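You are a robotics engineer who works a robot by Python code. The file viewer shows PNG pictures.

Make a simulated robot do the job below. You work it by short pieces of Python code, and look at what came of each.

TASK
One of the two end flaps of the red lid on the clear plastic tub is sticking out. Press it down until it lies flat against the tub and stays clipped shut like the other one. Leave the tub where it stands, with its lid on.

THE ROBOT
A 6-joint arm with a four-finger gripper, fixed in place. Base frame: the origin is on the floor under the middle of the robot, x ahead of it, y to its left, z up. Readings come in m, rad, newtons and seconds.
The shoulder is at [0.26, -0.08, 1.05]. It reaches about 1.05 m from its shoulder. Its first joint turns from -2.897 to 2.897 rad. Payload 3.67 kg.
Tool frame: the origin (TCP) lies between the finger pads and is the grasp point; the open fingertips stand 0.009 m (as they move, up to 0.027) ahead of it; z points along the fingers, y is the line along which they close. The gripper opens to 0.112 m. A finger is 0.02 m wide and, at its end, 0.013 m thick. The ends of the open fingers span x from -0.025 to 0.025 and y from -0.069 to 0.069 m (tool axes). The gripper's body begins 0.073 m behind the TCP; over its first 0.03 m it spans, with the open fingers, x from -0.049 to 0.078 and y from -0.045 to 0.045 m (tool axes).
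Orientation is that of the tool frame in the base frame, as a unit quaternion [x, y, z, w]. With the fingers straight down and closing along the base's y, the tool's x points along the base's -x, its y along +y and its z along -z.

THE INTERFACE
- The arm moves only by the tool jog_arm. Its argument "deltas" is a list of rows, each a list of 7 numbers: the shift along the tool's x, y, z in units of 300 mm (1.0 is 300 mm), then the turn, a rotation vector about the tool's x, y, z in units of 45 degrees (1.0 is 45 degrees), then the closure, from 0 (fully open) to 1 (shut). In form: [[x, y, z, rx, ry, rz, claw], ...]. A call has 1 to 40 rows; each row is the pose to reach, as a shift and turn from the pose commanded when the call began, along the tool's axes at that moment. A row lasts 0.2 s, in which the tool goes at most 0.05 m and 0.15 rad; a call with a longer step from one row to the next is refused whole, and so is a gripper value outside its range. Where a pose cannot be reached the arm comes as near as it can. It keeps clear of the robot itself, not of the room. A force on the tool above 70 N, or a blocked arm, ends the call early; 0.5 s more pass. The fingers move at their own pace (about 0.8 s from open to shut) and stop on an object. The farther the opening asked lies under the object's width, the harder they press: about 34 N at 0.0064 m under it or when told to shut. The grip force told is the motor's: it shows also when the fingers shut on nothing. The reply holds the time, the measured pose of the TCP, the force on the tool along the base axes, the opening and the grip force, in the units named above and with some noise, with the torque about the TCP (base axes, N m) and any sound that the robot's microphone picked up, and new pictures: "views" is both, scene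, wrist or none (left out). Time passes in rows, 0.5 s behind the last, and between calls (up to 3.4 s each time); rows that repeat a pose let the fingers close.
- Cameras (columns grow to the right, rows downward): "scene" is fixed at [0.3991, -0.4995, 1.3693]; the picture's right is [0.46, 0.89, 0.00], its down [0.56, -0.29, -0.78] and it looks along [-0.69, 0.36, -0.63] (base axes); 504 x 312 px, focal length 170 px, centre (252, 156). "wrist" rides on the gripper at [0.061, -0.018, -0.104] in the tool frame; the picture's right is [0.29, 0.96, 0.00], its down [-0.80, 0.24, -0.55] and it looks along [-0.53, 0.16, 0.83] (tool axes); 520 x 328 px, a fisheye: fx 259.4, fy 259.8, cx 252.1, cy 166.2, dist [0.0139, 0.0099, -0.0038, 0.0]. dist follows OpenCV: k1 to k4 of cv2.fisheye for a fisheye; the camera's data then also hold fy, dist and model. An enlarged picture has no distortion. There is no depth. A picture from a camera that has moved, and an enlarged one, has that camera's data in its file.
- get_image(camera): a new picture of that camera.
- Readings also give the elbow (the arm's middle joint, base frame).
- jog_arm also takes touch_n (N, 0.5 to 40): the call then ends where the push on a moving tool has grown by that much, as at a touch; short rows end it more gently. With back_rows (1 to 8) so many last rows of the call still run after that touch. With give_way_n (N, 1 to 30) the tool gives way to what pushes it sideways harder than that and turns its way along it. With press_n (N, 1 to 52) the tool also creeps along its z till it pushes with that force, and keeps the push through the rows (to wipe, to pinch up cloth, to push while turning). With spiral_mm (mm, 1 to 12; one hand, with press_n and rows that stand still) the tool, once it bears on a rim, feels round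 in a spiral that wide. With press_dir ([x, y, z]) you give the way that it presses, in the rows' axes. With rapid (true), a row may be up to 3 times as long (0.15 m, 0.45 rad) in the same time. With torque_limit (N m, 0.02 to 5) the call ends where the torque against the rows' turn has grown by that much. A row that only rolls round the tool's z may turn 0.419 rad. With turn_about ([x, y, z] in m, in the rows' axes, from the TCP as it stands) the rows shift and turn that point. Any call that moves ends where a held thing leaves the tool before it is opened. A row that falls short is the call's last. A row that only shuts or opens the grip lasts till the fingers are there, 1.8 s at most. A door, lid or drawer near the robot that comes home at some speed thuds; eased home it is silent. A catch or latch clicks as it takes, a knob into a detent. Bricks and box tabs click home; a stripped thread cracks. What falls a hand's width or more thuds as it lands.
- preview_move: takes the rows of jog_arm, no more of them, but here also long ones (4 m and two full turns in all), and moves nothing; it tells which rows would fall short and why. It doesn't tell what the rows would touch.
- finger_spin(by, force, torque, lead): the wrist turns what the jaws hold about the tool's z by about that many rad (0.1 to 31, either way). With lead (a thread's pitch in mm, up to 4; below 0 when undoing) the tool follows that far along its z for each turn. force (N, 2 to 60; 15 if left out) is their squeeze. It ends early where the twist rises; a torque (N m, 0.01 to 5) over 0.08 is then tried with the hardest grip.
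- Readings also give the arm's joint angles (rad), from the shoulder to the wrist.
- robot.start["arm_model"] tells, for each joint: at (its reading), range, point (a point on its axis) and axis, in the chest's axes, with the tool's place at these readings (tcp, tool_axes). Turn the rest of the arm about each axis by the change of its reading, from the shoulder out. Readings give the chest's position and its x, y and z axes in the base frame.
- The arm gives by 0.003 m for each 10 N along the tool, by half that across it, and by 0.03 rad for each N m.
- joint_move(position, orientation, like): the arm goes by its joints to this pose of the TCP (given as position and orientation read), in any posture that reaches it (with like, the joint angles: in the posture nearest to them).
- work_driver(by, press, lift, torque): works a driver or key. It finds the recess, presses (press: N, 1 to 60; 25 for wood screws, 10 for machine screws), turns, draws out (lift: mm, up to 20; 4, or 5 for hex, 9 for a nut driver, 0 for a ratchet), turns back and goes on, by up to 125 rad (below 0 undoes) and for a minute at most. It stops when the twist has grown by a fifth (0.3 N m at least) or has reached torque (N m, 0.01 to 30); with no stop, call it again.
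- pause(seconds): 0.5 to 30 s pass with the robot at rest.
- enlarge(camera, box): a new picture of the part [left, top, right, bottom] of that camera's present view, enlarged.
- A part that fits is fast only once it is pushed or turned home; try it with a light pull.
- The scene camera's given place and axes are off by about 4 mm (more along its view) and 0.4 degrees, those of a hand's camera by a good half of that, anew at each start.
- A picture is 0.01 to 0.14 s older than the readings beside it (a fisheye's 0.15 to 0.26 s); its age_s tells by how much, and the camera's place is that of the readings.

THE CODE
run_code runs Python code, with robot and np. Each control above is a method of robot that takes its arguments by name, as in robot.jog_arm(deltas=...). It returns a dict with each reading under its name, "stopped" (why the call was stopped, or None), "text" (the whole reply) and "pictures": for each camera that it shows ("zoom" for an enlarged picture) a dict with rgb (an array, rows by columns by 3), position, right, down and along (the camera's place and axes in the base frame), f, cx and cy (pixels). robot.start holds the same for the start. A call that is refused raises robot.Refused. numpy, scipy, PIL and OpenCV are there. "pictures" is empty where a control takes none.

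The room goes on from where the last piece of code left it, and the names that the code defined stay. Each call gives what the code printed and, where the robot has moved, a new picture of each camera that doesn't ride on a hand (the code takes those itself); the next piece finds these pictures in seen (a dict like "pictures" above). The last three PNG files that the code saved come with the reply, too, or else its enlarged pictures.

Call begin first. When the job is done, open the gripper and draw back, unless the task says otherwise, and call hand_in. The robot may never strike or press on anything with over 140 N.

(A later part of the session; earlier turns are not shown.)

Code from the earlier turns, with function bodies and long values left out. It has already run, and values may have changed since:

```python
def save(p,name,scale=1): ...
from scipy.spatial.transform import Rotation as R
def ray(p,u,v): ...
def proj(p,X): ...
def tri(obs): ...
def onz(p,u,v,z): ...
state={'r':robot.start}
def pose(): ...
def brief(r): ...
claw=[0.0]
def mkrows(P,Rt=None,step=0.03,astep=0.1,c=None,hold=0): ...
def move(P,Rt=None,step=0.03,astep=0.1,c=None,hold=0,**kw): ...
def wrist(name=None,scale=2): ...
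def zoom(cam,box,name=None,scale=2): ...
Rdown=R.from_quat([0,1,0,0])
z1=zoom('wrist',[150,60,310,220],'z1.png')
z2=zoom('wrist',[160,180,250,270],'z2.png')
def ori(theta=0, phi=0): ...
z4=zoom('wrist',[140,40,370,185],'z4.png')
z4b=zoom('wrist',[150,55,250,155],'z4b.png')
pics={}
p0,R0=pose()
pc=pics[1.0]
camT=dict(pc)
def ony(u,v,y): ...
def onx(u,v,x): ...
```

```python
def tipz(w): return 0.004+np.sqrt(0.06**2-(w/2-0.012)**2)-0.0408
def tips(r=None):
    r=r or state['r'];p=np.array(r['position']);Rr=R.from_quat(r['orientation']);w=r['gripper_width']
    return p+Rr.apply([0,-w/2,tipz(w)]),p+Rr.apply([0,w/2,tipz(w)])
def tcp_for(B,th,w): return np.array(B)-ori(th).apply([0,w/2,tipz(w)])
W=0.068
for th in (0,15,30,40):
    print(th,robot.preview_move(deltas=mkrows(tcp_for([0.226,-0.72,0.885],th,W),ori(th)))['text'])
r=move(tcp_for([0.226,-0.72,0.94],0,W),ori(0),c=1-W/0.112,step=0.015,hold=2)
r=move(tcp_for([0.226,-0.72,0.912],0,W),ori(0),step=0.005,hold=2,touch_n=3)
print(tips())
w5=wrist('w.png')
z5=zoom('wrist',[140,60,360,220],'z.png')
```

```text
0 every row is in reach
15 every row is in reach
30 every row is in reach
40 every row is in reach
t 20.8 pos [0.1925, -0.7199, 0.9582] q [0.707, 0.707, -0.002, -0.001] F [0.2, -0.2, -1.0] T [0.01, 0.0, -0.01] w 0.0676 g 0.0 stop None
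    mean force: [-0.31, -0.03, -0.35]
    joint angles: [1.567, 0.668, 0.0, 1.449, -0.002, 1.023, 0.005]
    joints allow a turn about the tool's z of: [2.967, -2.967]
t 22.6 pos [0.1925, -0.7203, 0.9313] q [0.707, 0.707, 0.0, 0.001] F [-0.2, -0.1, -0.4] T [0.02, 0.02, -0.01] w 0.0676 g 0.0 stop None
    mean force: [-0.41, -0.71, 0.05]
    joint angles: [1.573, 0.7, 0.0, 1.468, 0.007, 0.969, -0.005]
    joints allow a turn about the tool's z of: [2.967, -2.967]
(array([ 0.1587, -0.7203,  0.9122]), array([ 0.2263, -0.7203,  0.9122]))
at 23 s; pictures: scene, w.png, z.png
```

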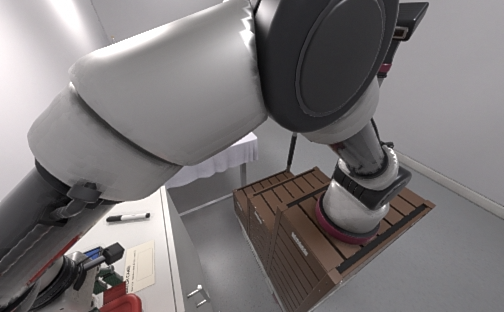

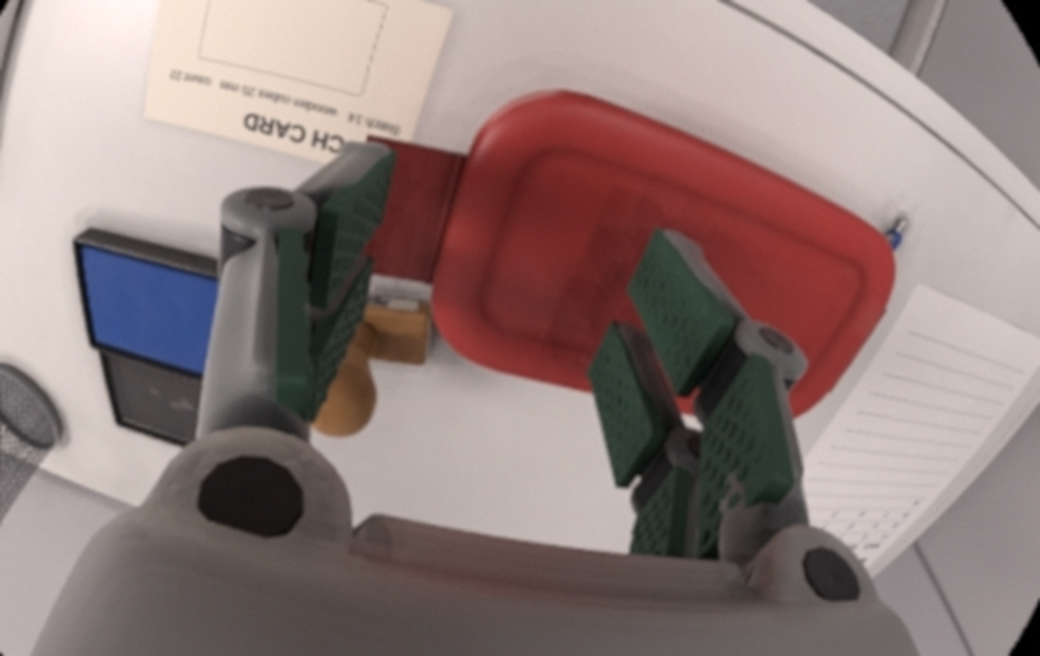

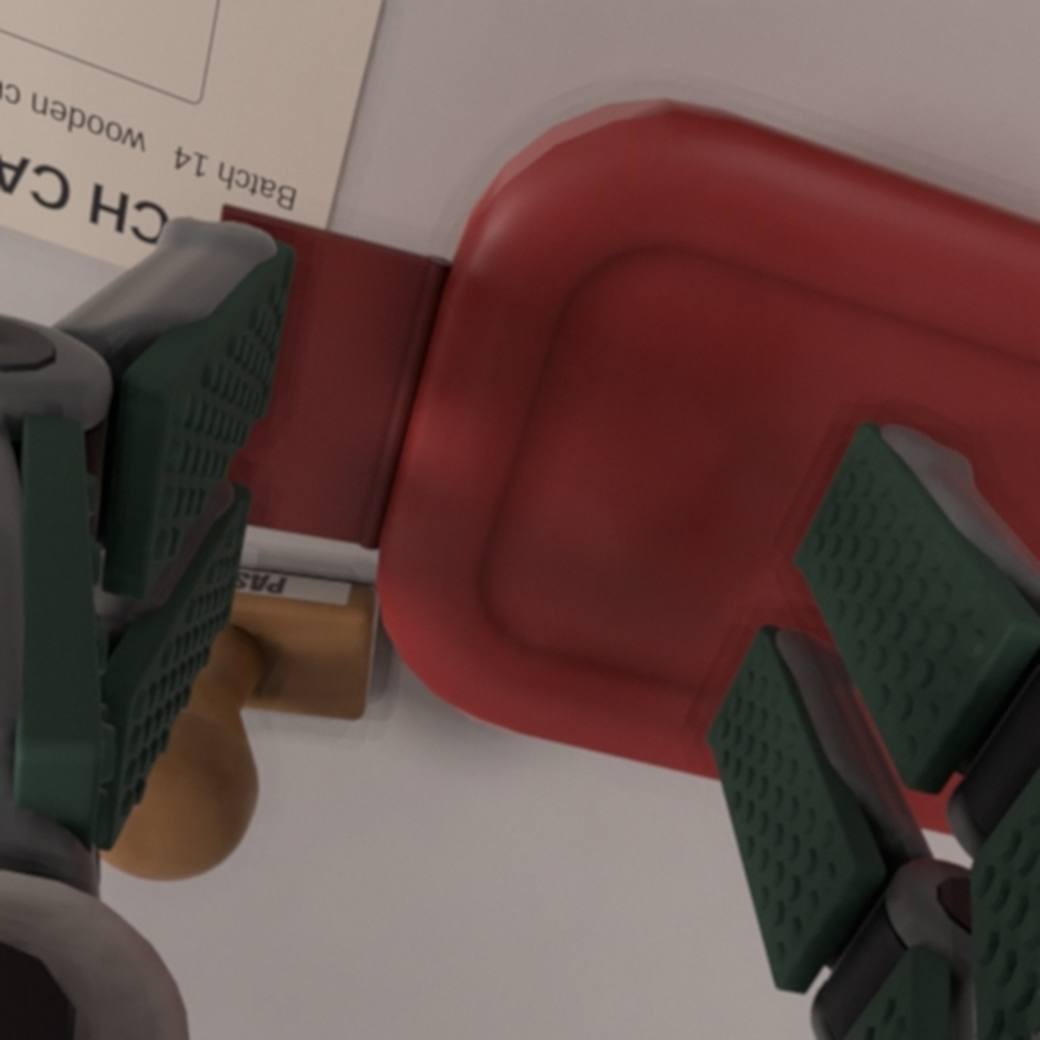

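```python
print(onz(z5,441/2,261/2,0.889),onz(z5,368/2,543/2,0.889),onz(z5,222/2,207/2,0.8935))
r=move(tcp_for([0.226,-0.72,0.884],0,W),ori(0),step=0.0015,touch_n=4)
print(tips())
r=robot.pause(seconds=1);state['r']=r;brief(r)
z6=zoom('wrist',[140,60,360,220],'z.png')
```

```text
[ 0.1739 -0.6963  0.889 ] [ 0.1734 -0.7393  0.889 ] [ 0.1468 -0.6966  0.8935]
t 26.8 pos [0.193, -0.7189, 0.9076] q [0.707, 0.707, 0.001, 0.002] F [0.3, 0.0, 0.7] T [-0.01, -0.03, -0.01] w 0.0676 g 0.0 stop stopped in row 18: the force on the tool changed by as much as was asked; the commanded pose now lies on the row's line, as far along as the tool got
    joint angles: [1.571, 0.728, 0.0, 1.485, 0.007, 0.925, -0.005]
    joints allow a turn about the tool's z of: [2.967, -2.967]
    stopped in row 18: the force on the tool changed by as much as was asked; the commanded pose now lies on the row's line, as far along as the tool got
(array([ 0.1593, -0.7189,  0.8884]), array([ 0.2269, -0.7189,  0.8886]))
t 27.8 pos [0.1931, -0.7189, 0.9077] q [0.707, 0.707, 0.0, 0.001] F [-0.1, -0.1, 0.1] T [-0.02, 0.01, -0.01] w 0.0676 g 0.0 stop None
    mean force: [0.33, -0.29, 0.43]
    joint angles: [1.571, 0.726, 0.0, 1.485, 0.007, 0.925, -0.003]
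at 28 s; pictures: scene, z.png
```

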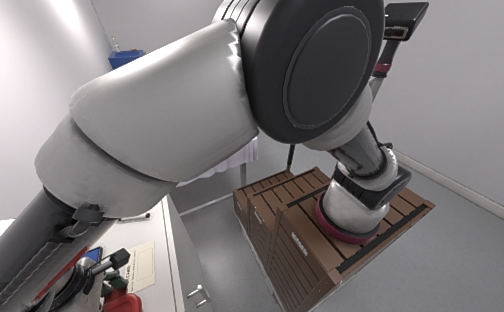

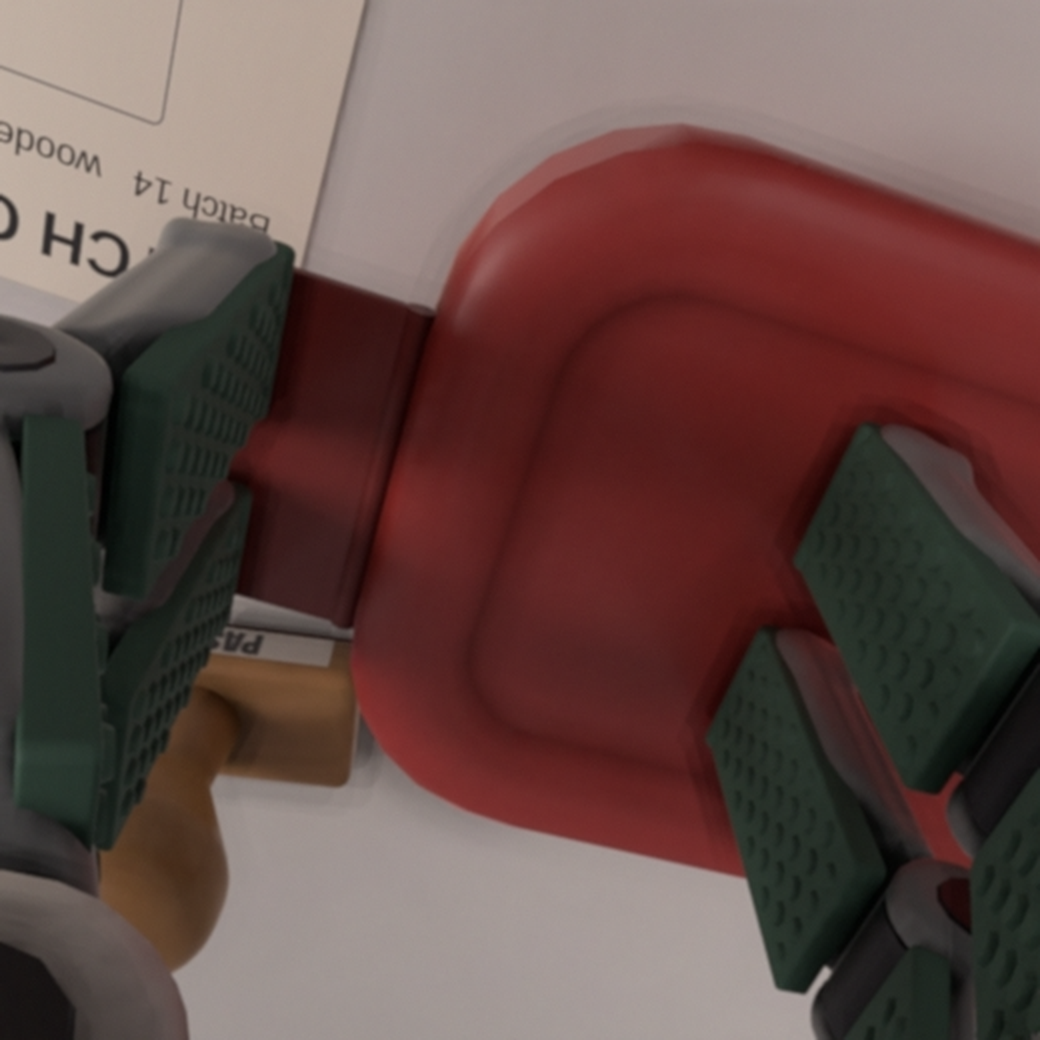

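```python
def rel(dbase=(0,0,0),dth=0,n=4,c=None,hold=3,about=None,**kw):
    p0,R0=pose(); d=R0.inv().apply(dbase); c0=claw[0]; c1=c0 if c is None else c
    rows=[[*(d*i/n/0.3),-dth/45*i/n,0,0,c0+(c1-c0)*i/n] for i in range(1,n+1)]
    rows+=[rows[-1]]*hold
    rows=[[float(x) for x in q] for q in rows]
    if about is not None: kw['turn_about']=[float(a) for a in about]
    r=robot.jog_arm(deltas=rows,**kw);claw[0]=c1;state['r']=r;brief(r)
    zz=R.from_quat(r['orientation']).apply([0,0,1])
    print('    tips',tips(),'theta',np.degrees(np.arctan2(zz[0],-zz[2])).round(1))
    return r
r=rel((0,0,-0.002),n=3)
r=rel(dth=9,n=8,about=[0,W/2,tipz(W)])
z7=zoom('wrist',[140,60,360,220],'z.png')
```

```text
t 29.0 pos [0.1925, -0.7189, 0.9071] q [0.707, 0.707, 0.002, 0.004] F [-1.3, 0.4, 6.9] T [0.02, -0.18, -0.02] w 0.0676 g 1.0 stop None
    mean force: [-0.94, -0.07, 5.27]
    joint angles: [1.574, 0.728, 0.0, 1.484, 0.012, 0.925, -0.01]
    joints allow a turn about the tool's z of: [2.967, -2.967]
    tips (array([ 0.1589, -0.719 ,  0.8877]), array([ 0.2265, -0.719 ,  0.8883])) theta 0.5
t 31.3 pos [0.1895, -0.7208, 0.9016] q [0.705, 0.704, 0.061, 0.058] F [0.4, 0.2, 3.8] T [-0.05, -0.17, 0.06] w 0.068 g 1.4 stop None
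    mean force: [1.25, 0.54, 4.44]
    joint angles: [1.637, 0.759, 0.0, 1.421, 0.202, 0.984, -0.182]
    joints allow a turn about the tool's z of: [3.142, -2.793]
    tips (array([ 0.1592, -0.7207,  0.8771]), array([ 0.2262, -0.7208,  0.8886])) theta 9.7
at 31 s; pictures: scene, z.png
```

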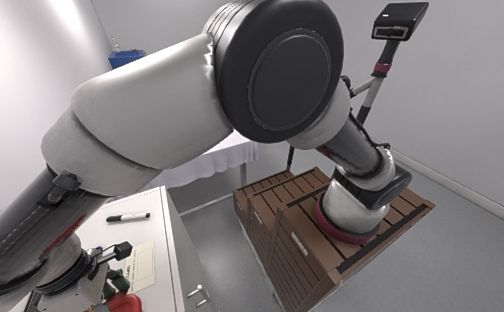

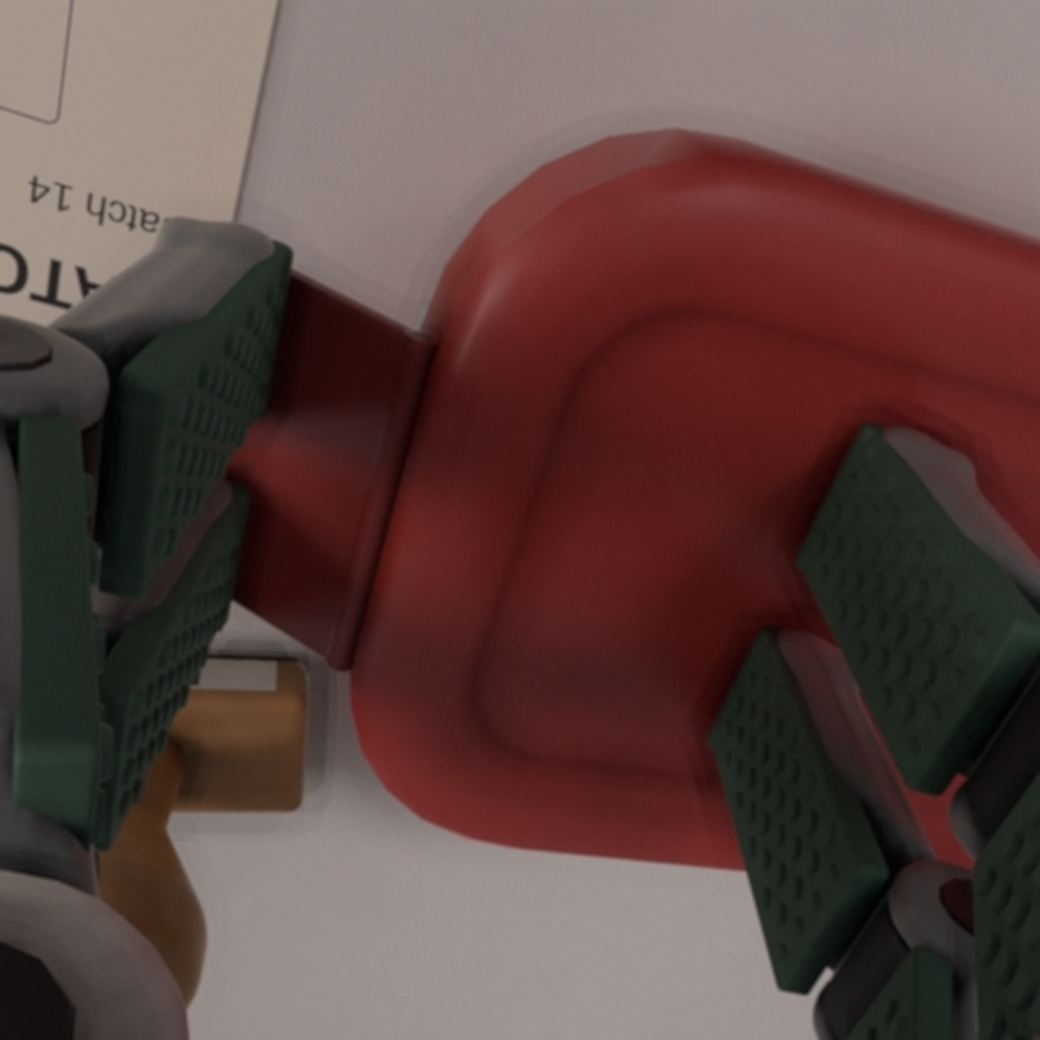

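```python
r=rel(dth=9,n=8,about=[0,W/2,tipz(W)])
z8=zoom('wrist',[140,60,360,220],'z.png')
print(onz(z7,427/2,340/2,0.889),onz(z7,340/2,665/2,0.889))
```

```text
t 33.6 pos [0.1882, -0.7194, 0.8947] q [0.698, 0.699, 0.113, 0.111] F [-0.4, -1.7, 1.9] T [-0.05, -0.1, -0.05] w 0.0672 g 0.2 stop None
    mean force: [-0.48, -0.86, 2.12]
    joint angles: [1.698, 0.792, 0.0, 1.37, 0.365, 1.051, -0.323]
    joints allow a turn about the tool's z of: [3.316, -2.618]
    tips (array([ 0.1623, -0.7194,  0.866 ]), array([ 0.2261, -0.7193,  0.887 ])) theta 18.2
[ 0.1726 -0.6964  0.889 ] [ 0.1719 -0.7394  0.889 ]
at 34 s; pictures: scene, z.png
```

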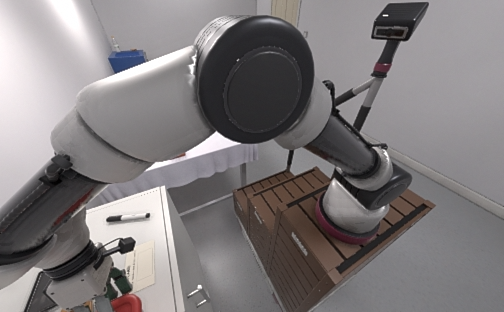

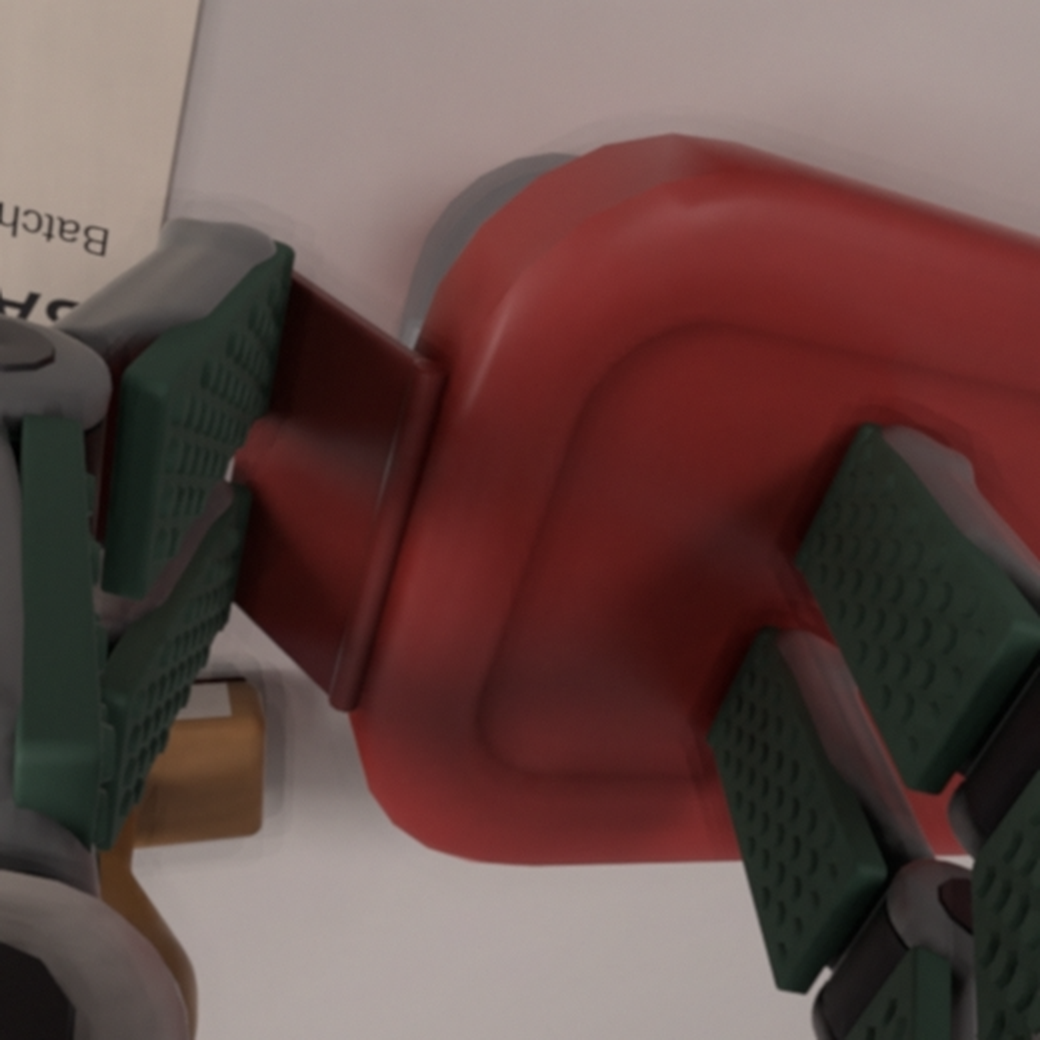

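```python
r=rel((0,0,-0.003),n=3)
def close_to(w1,n=2,extra=(0,0,0),dth=0):
    w0=0.112*(1-claw[0]); p0,R0=pose()
    d=R0.apply([0,(w0-w1)/2,tipz(w0)-tipz(w1)])+np.array(extra)
    dt=R0.inv().apply(d); c1=1-w1/0.112
    rows=[[*(dt*i/n/0.3),0,0,0,c1] for i in range(1,n+1)]; rows+=[rows[-1]]*4
    r=robot.jog_arm(deltas=[[float(x) for x in q] for q in rows]);claw[0]=c1;state['r']=r;brief(r);print('    tips',tips())
    return r
r=close_to(0.062)
z9=zoom('wrist',[140,60,360,220],'z.png')
print(onz(z9,427/2,370/2,0.889))
```

```text
t 34.9 pos [0.1869, -0.7191, 0.8951] q [0.696, 0.7, 0.115, 0.114] F [1.9, 3.1, 8.2] T [0.01, -0.36, 0.07] w 0.0685 g 2.7 stop None
    mean force: [0.77, 2.27, 7.79]
    joint angles: [1.7, 0.798, 0.0, 1.363, 0.372, 1.058, -0.332]
    joints allow a turn about the tool's z of: [3.316, -2.618]
    tips (array([ 0.1605, -0.7192,  0.8662]), array([ 0.2254, -0.7189,  0.8881])) theta 18.6
t 37.0 pos [0.1897, -0.7198, 0.897] q [0.698, 0.698, 0.115, 0.115] F [2.3, -1.4, 9.7] T [0.03, -0.38, -0.03] w 0.0628 g 3.6 stop None
    mean force: [0.28, 0.61, 8.11]
    joint angles: [1.698, 0.792, 0.0, 1.367, 0.377, 1.054, -0.328]
    joints allow a turn about the tool's z of: [3.316, -2.618]
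    heard: click
    tips (array([ 0.1664, -0.7198,  0.868 ]), array([ 0.2258, -0.7198,  0.8882]))
[ 0.1741 -0.6971  0.889 ]
at 37 s; pictures: scene, z.png
```

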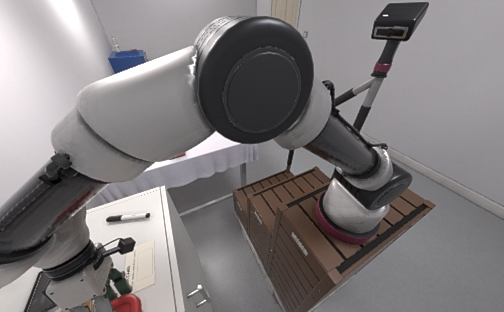

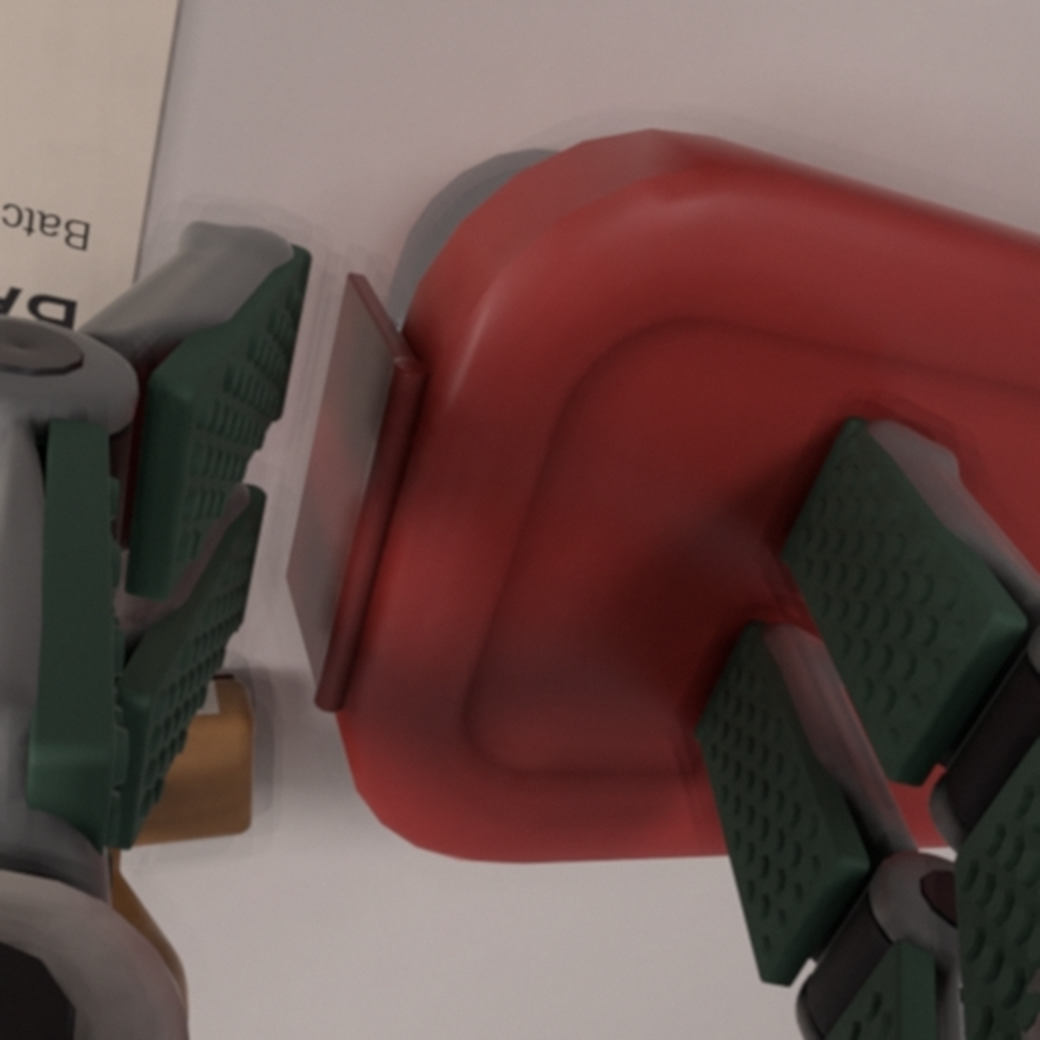

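```python
def onY(p,u,v,y):
    o,d=ray(p,u,v);return o+d*(y-o[1])/d[1]
h1=onz(z9,408/2,367/2,0.889);h2=onz(z9,328/2,706/2,0.889)
print(h1,h2,onY(z9,355/2,275/2,h1[1]),onY(z9,287/2,578/2,h2[1]))
r=rel((-0.001,0,0.008),n=4,hold=1)
r=rel((-0.004,0,0.05),n=6,hold=1)
w10=wrist('w.png')
```

```text
[ 0.1722 -0.6971  0.889 ] [ 0.1726 -0.7403  0.889 ] [ 0.1718 -0.6971  0.8636] [ 0.1716 -0.7403  0.8617]
t 38.0 pos [0.1899, -0.7191, 0.9021] q [0.698, 0.699, 0.111, 0.111] F [0.3, -0.6, 0.1] T [0.0, 0.02, -0.01] w 0.062 g 0.1 stop None
    joint angles: [1.695, 0.782, 0.0, 1.372, 0.363, 1.056, -0.316]
    joints allow a turn about the tool's z of: [3.316, -2.618]
    tips (array([ 0.1667, -0.7191,  0.8734]), array([ 0.2256, -0.7191,  0.8926])) theta 18.1
t 39.9 pos [0.1852, -0.7189, 0.9505] q [0.698, 0.699, 0.111, 0.111] F [-0.4, 0.5, -0.1] T [0.02, -0.01, 0.02] w 0.062 g 0.0 stop None
    joint angles: [1.702, 0.724, 0.0, 1.339, 0.346, 1.143, -0.286]
    joints allow a turn about the tool's z of: [3.142, -2.618]
    tips (array([ 0.162 , -0.7189,  0.9218]), array([ 0.2209, -0.7189,  0.941 ])) theta 18.1
at 40 s; pictures: scene, w.png
```

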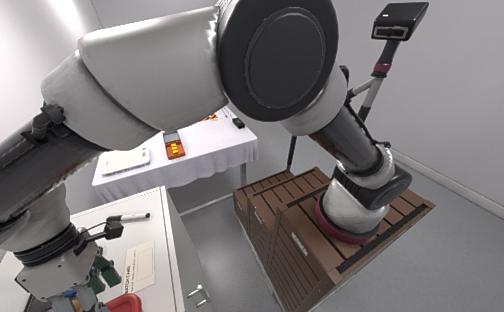

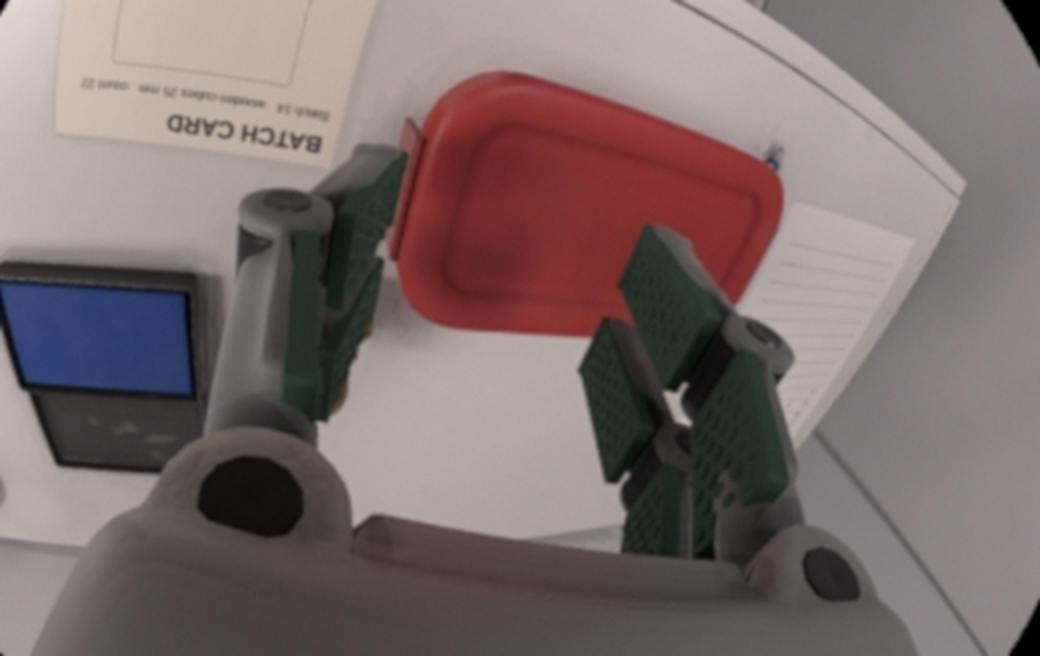

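```python
r=move([0.19,-0.70,1.0],ori(0,0),c=0.0)
def zoom_at(X,name,h=45):
    p=wrist(); u,v=proj(p,X)
    return zoom('wrist',[max(0,u-h),max(0,v-h),min(520,u+h),min(328,v+h)],name)
r=move([0.18,-0.65,0.98],ori(0,18),hold=2)
za=zoom_at([0.18,-0.72,0.875],'za.png')
print(robot.preview_move(deltas=mkrows([0.365,-0.65,0.98],ori(0,18)))['text'])
```

```text
t 41.1 pos [0.1898, -0.6996, 1.0016] q [0.708, 0.706, -0.001, -0.001] F [-0.3, 0.2, 0.3] T [-0.01, 0.0, 0.0] w 0.1115 g 0.1 stop None
    joint angles: [1.573, 0.585, 0.0, 1.477, -0.002, 1.079, 0.002]
    joints allow a turn about the tool's z of: [2.967, -2.967]
t 42.5 pos [0.1788, -0.6496, 0.9798] q [0.696, 0.701, -0.107, 0.112] F [0.6, 0.7, 0.9] T [-0.01, 0.02, -0.02] w 0.1115 g 0.1 stop None
    mean force: [0.04, 0.32, -0.34]
    joint angles: [1.6, 0.375, 0.0, 1.927, 0.035, 0.527, -0.065]
    joints allow a turn about the tool's z of: [2.967, -2.967]
every row is in reach
at 43 s; pictures: scene, za.png
```

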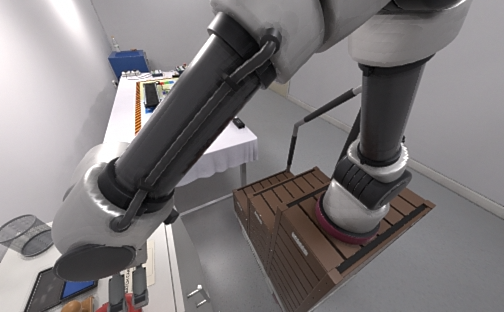

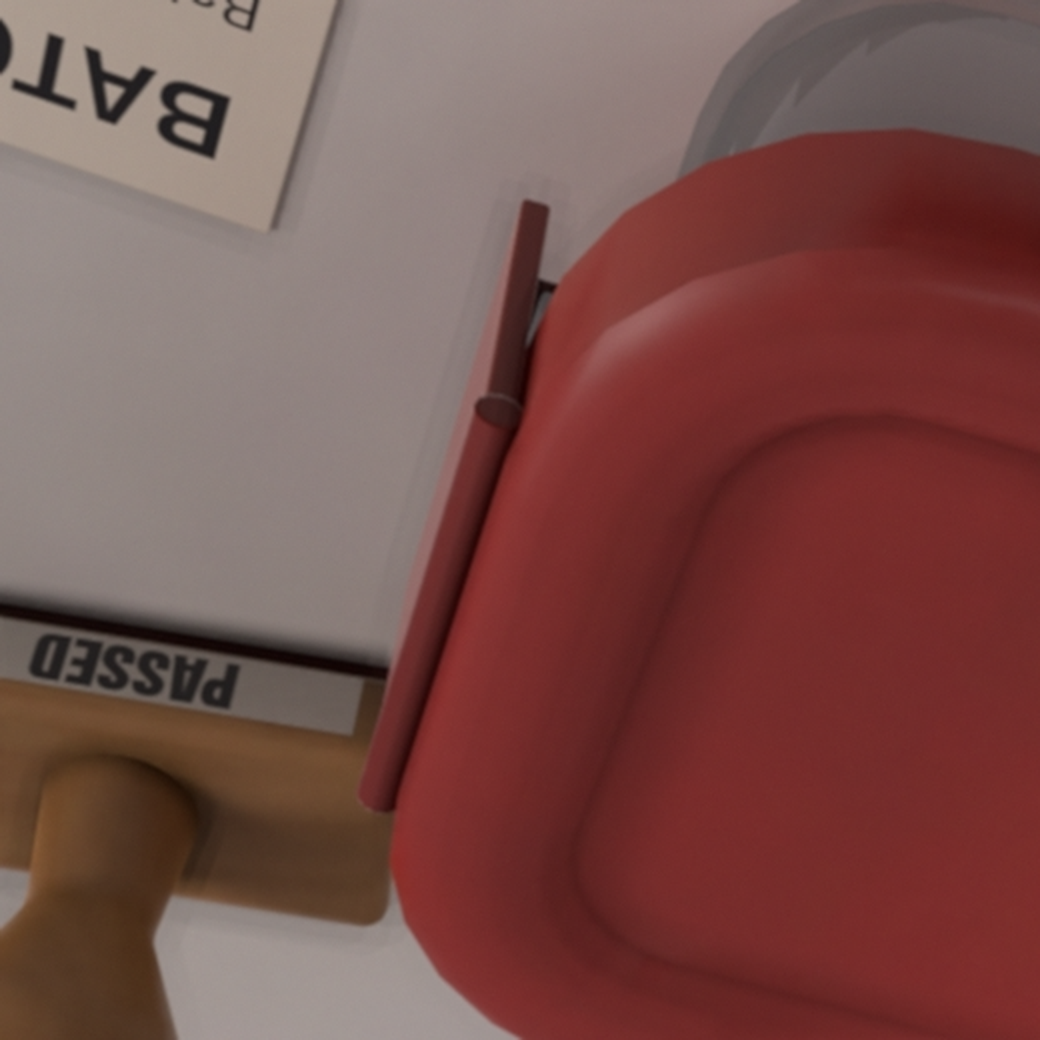

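```python
h=onz(za,498/2,410/2,0.889);t=onY(za,536/2,202/2,h[1]);print(h,t,'deg from vertical',np.degrees(np.arctan2(h[0]-t[0],h[2]-t[2])))
r=move([0.15,-0.69,1.06],ori(0,0))
r=move([0.12,-0.72,1.093],Rdown,hold=3)
r=robot.pause(seconds=3);state['r']=r;brief(r)
zf=zoom('wrist',[150,60,310,220],'zf.png')
zs2=zoom('scene',[80,262,164,312],'zs.png')
```

```text
[ 0.1726 -0.696   0.889 ] [ 0.1725 -0.696   0.8621] deg from vertical 0.20457422086742855
t 43.7 pos [0.1507, -0.6924, 1.0599] q [0.708, 0.707, -0.002, 0.001] F [0.4, 0.1, -0.1] T [0.01, 0.0, -0.01] w 0.1115 g 0.1 stop None
    joint angles: [1.637, 0.531, 0.0, 1.407, -0.002, 1.197, -0.065]
    joints allow a turn about the tool's z of: [2.967, -2.793]
t 47.6 pos [0.1224, -0.72, 1.0924] q [0.004, 1.0, 0.005, -0.001] F [-0.5, -0.8, 0.1] T [-0.02, -0.02, -0.02] w 0.1115 g 0.1 stop None
    mean force: [0.06, -0.26, -0.2]
    joint angles: [1.679, 0.606, 0.0, 1.189, 0.0, 1.353, -1.674]
    joints allow a turn about the tool's z of: [4.538, -1.222]
t 50.6 pos [0.1224, -0.72, 1.0924] q [0.004, 1.0, 0.005, -0.001] F [1.1, 0.0, -0.5] T [0.02, -0.02, 0.02] w 0.1115 g 0.0 stop None
    mean force: [0.02, -0.06, 0.02]
    joint angles: [1.679, 0.606, 0.0, 1.189, 0.0, 1.353, -1.672]
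at 51 s; pictures: scene, zf.png, zs.png
```

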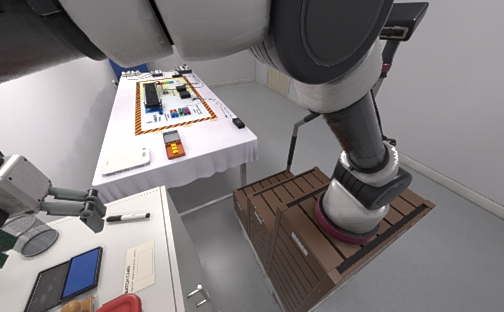

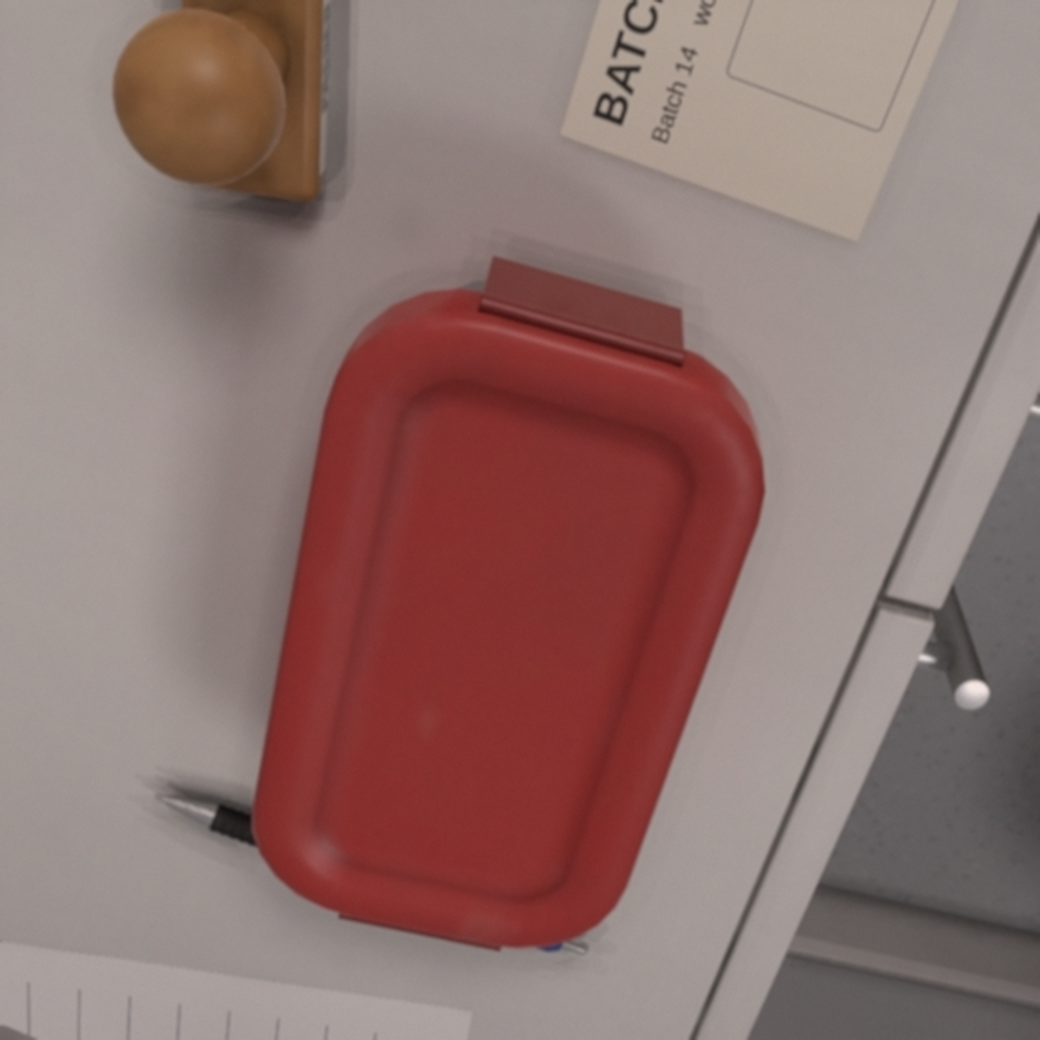

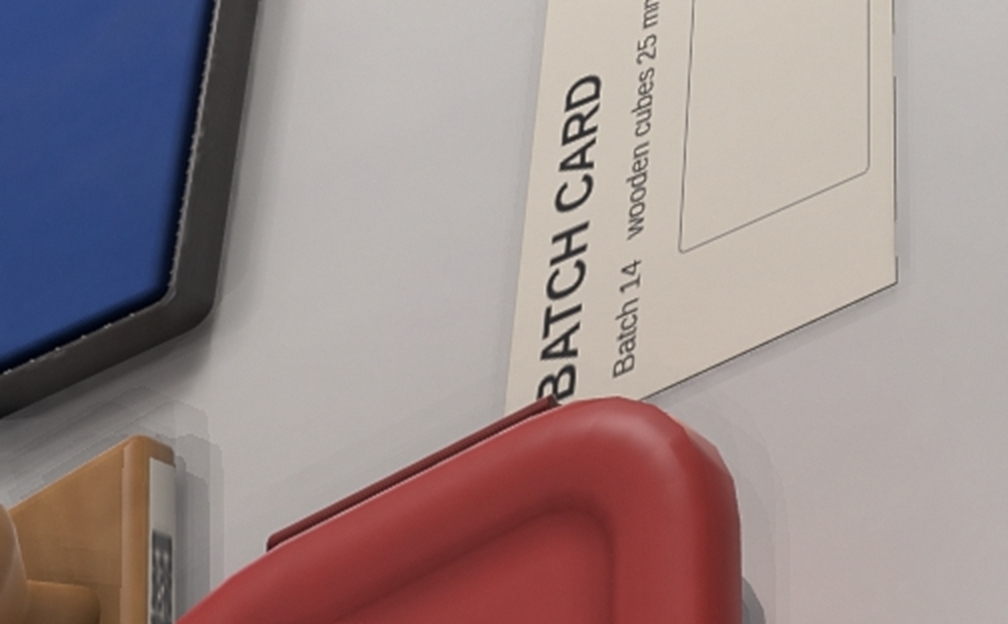

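Request:
hand_in()

```text
Handed in.
```

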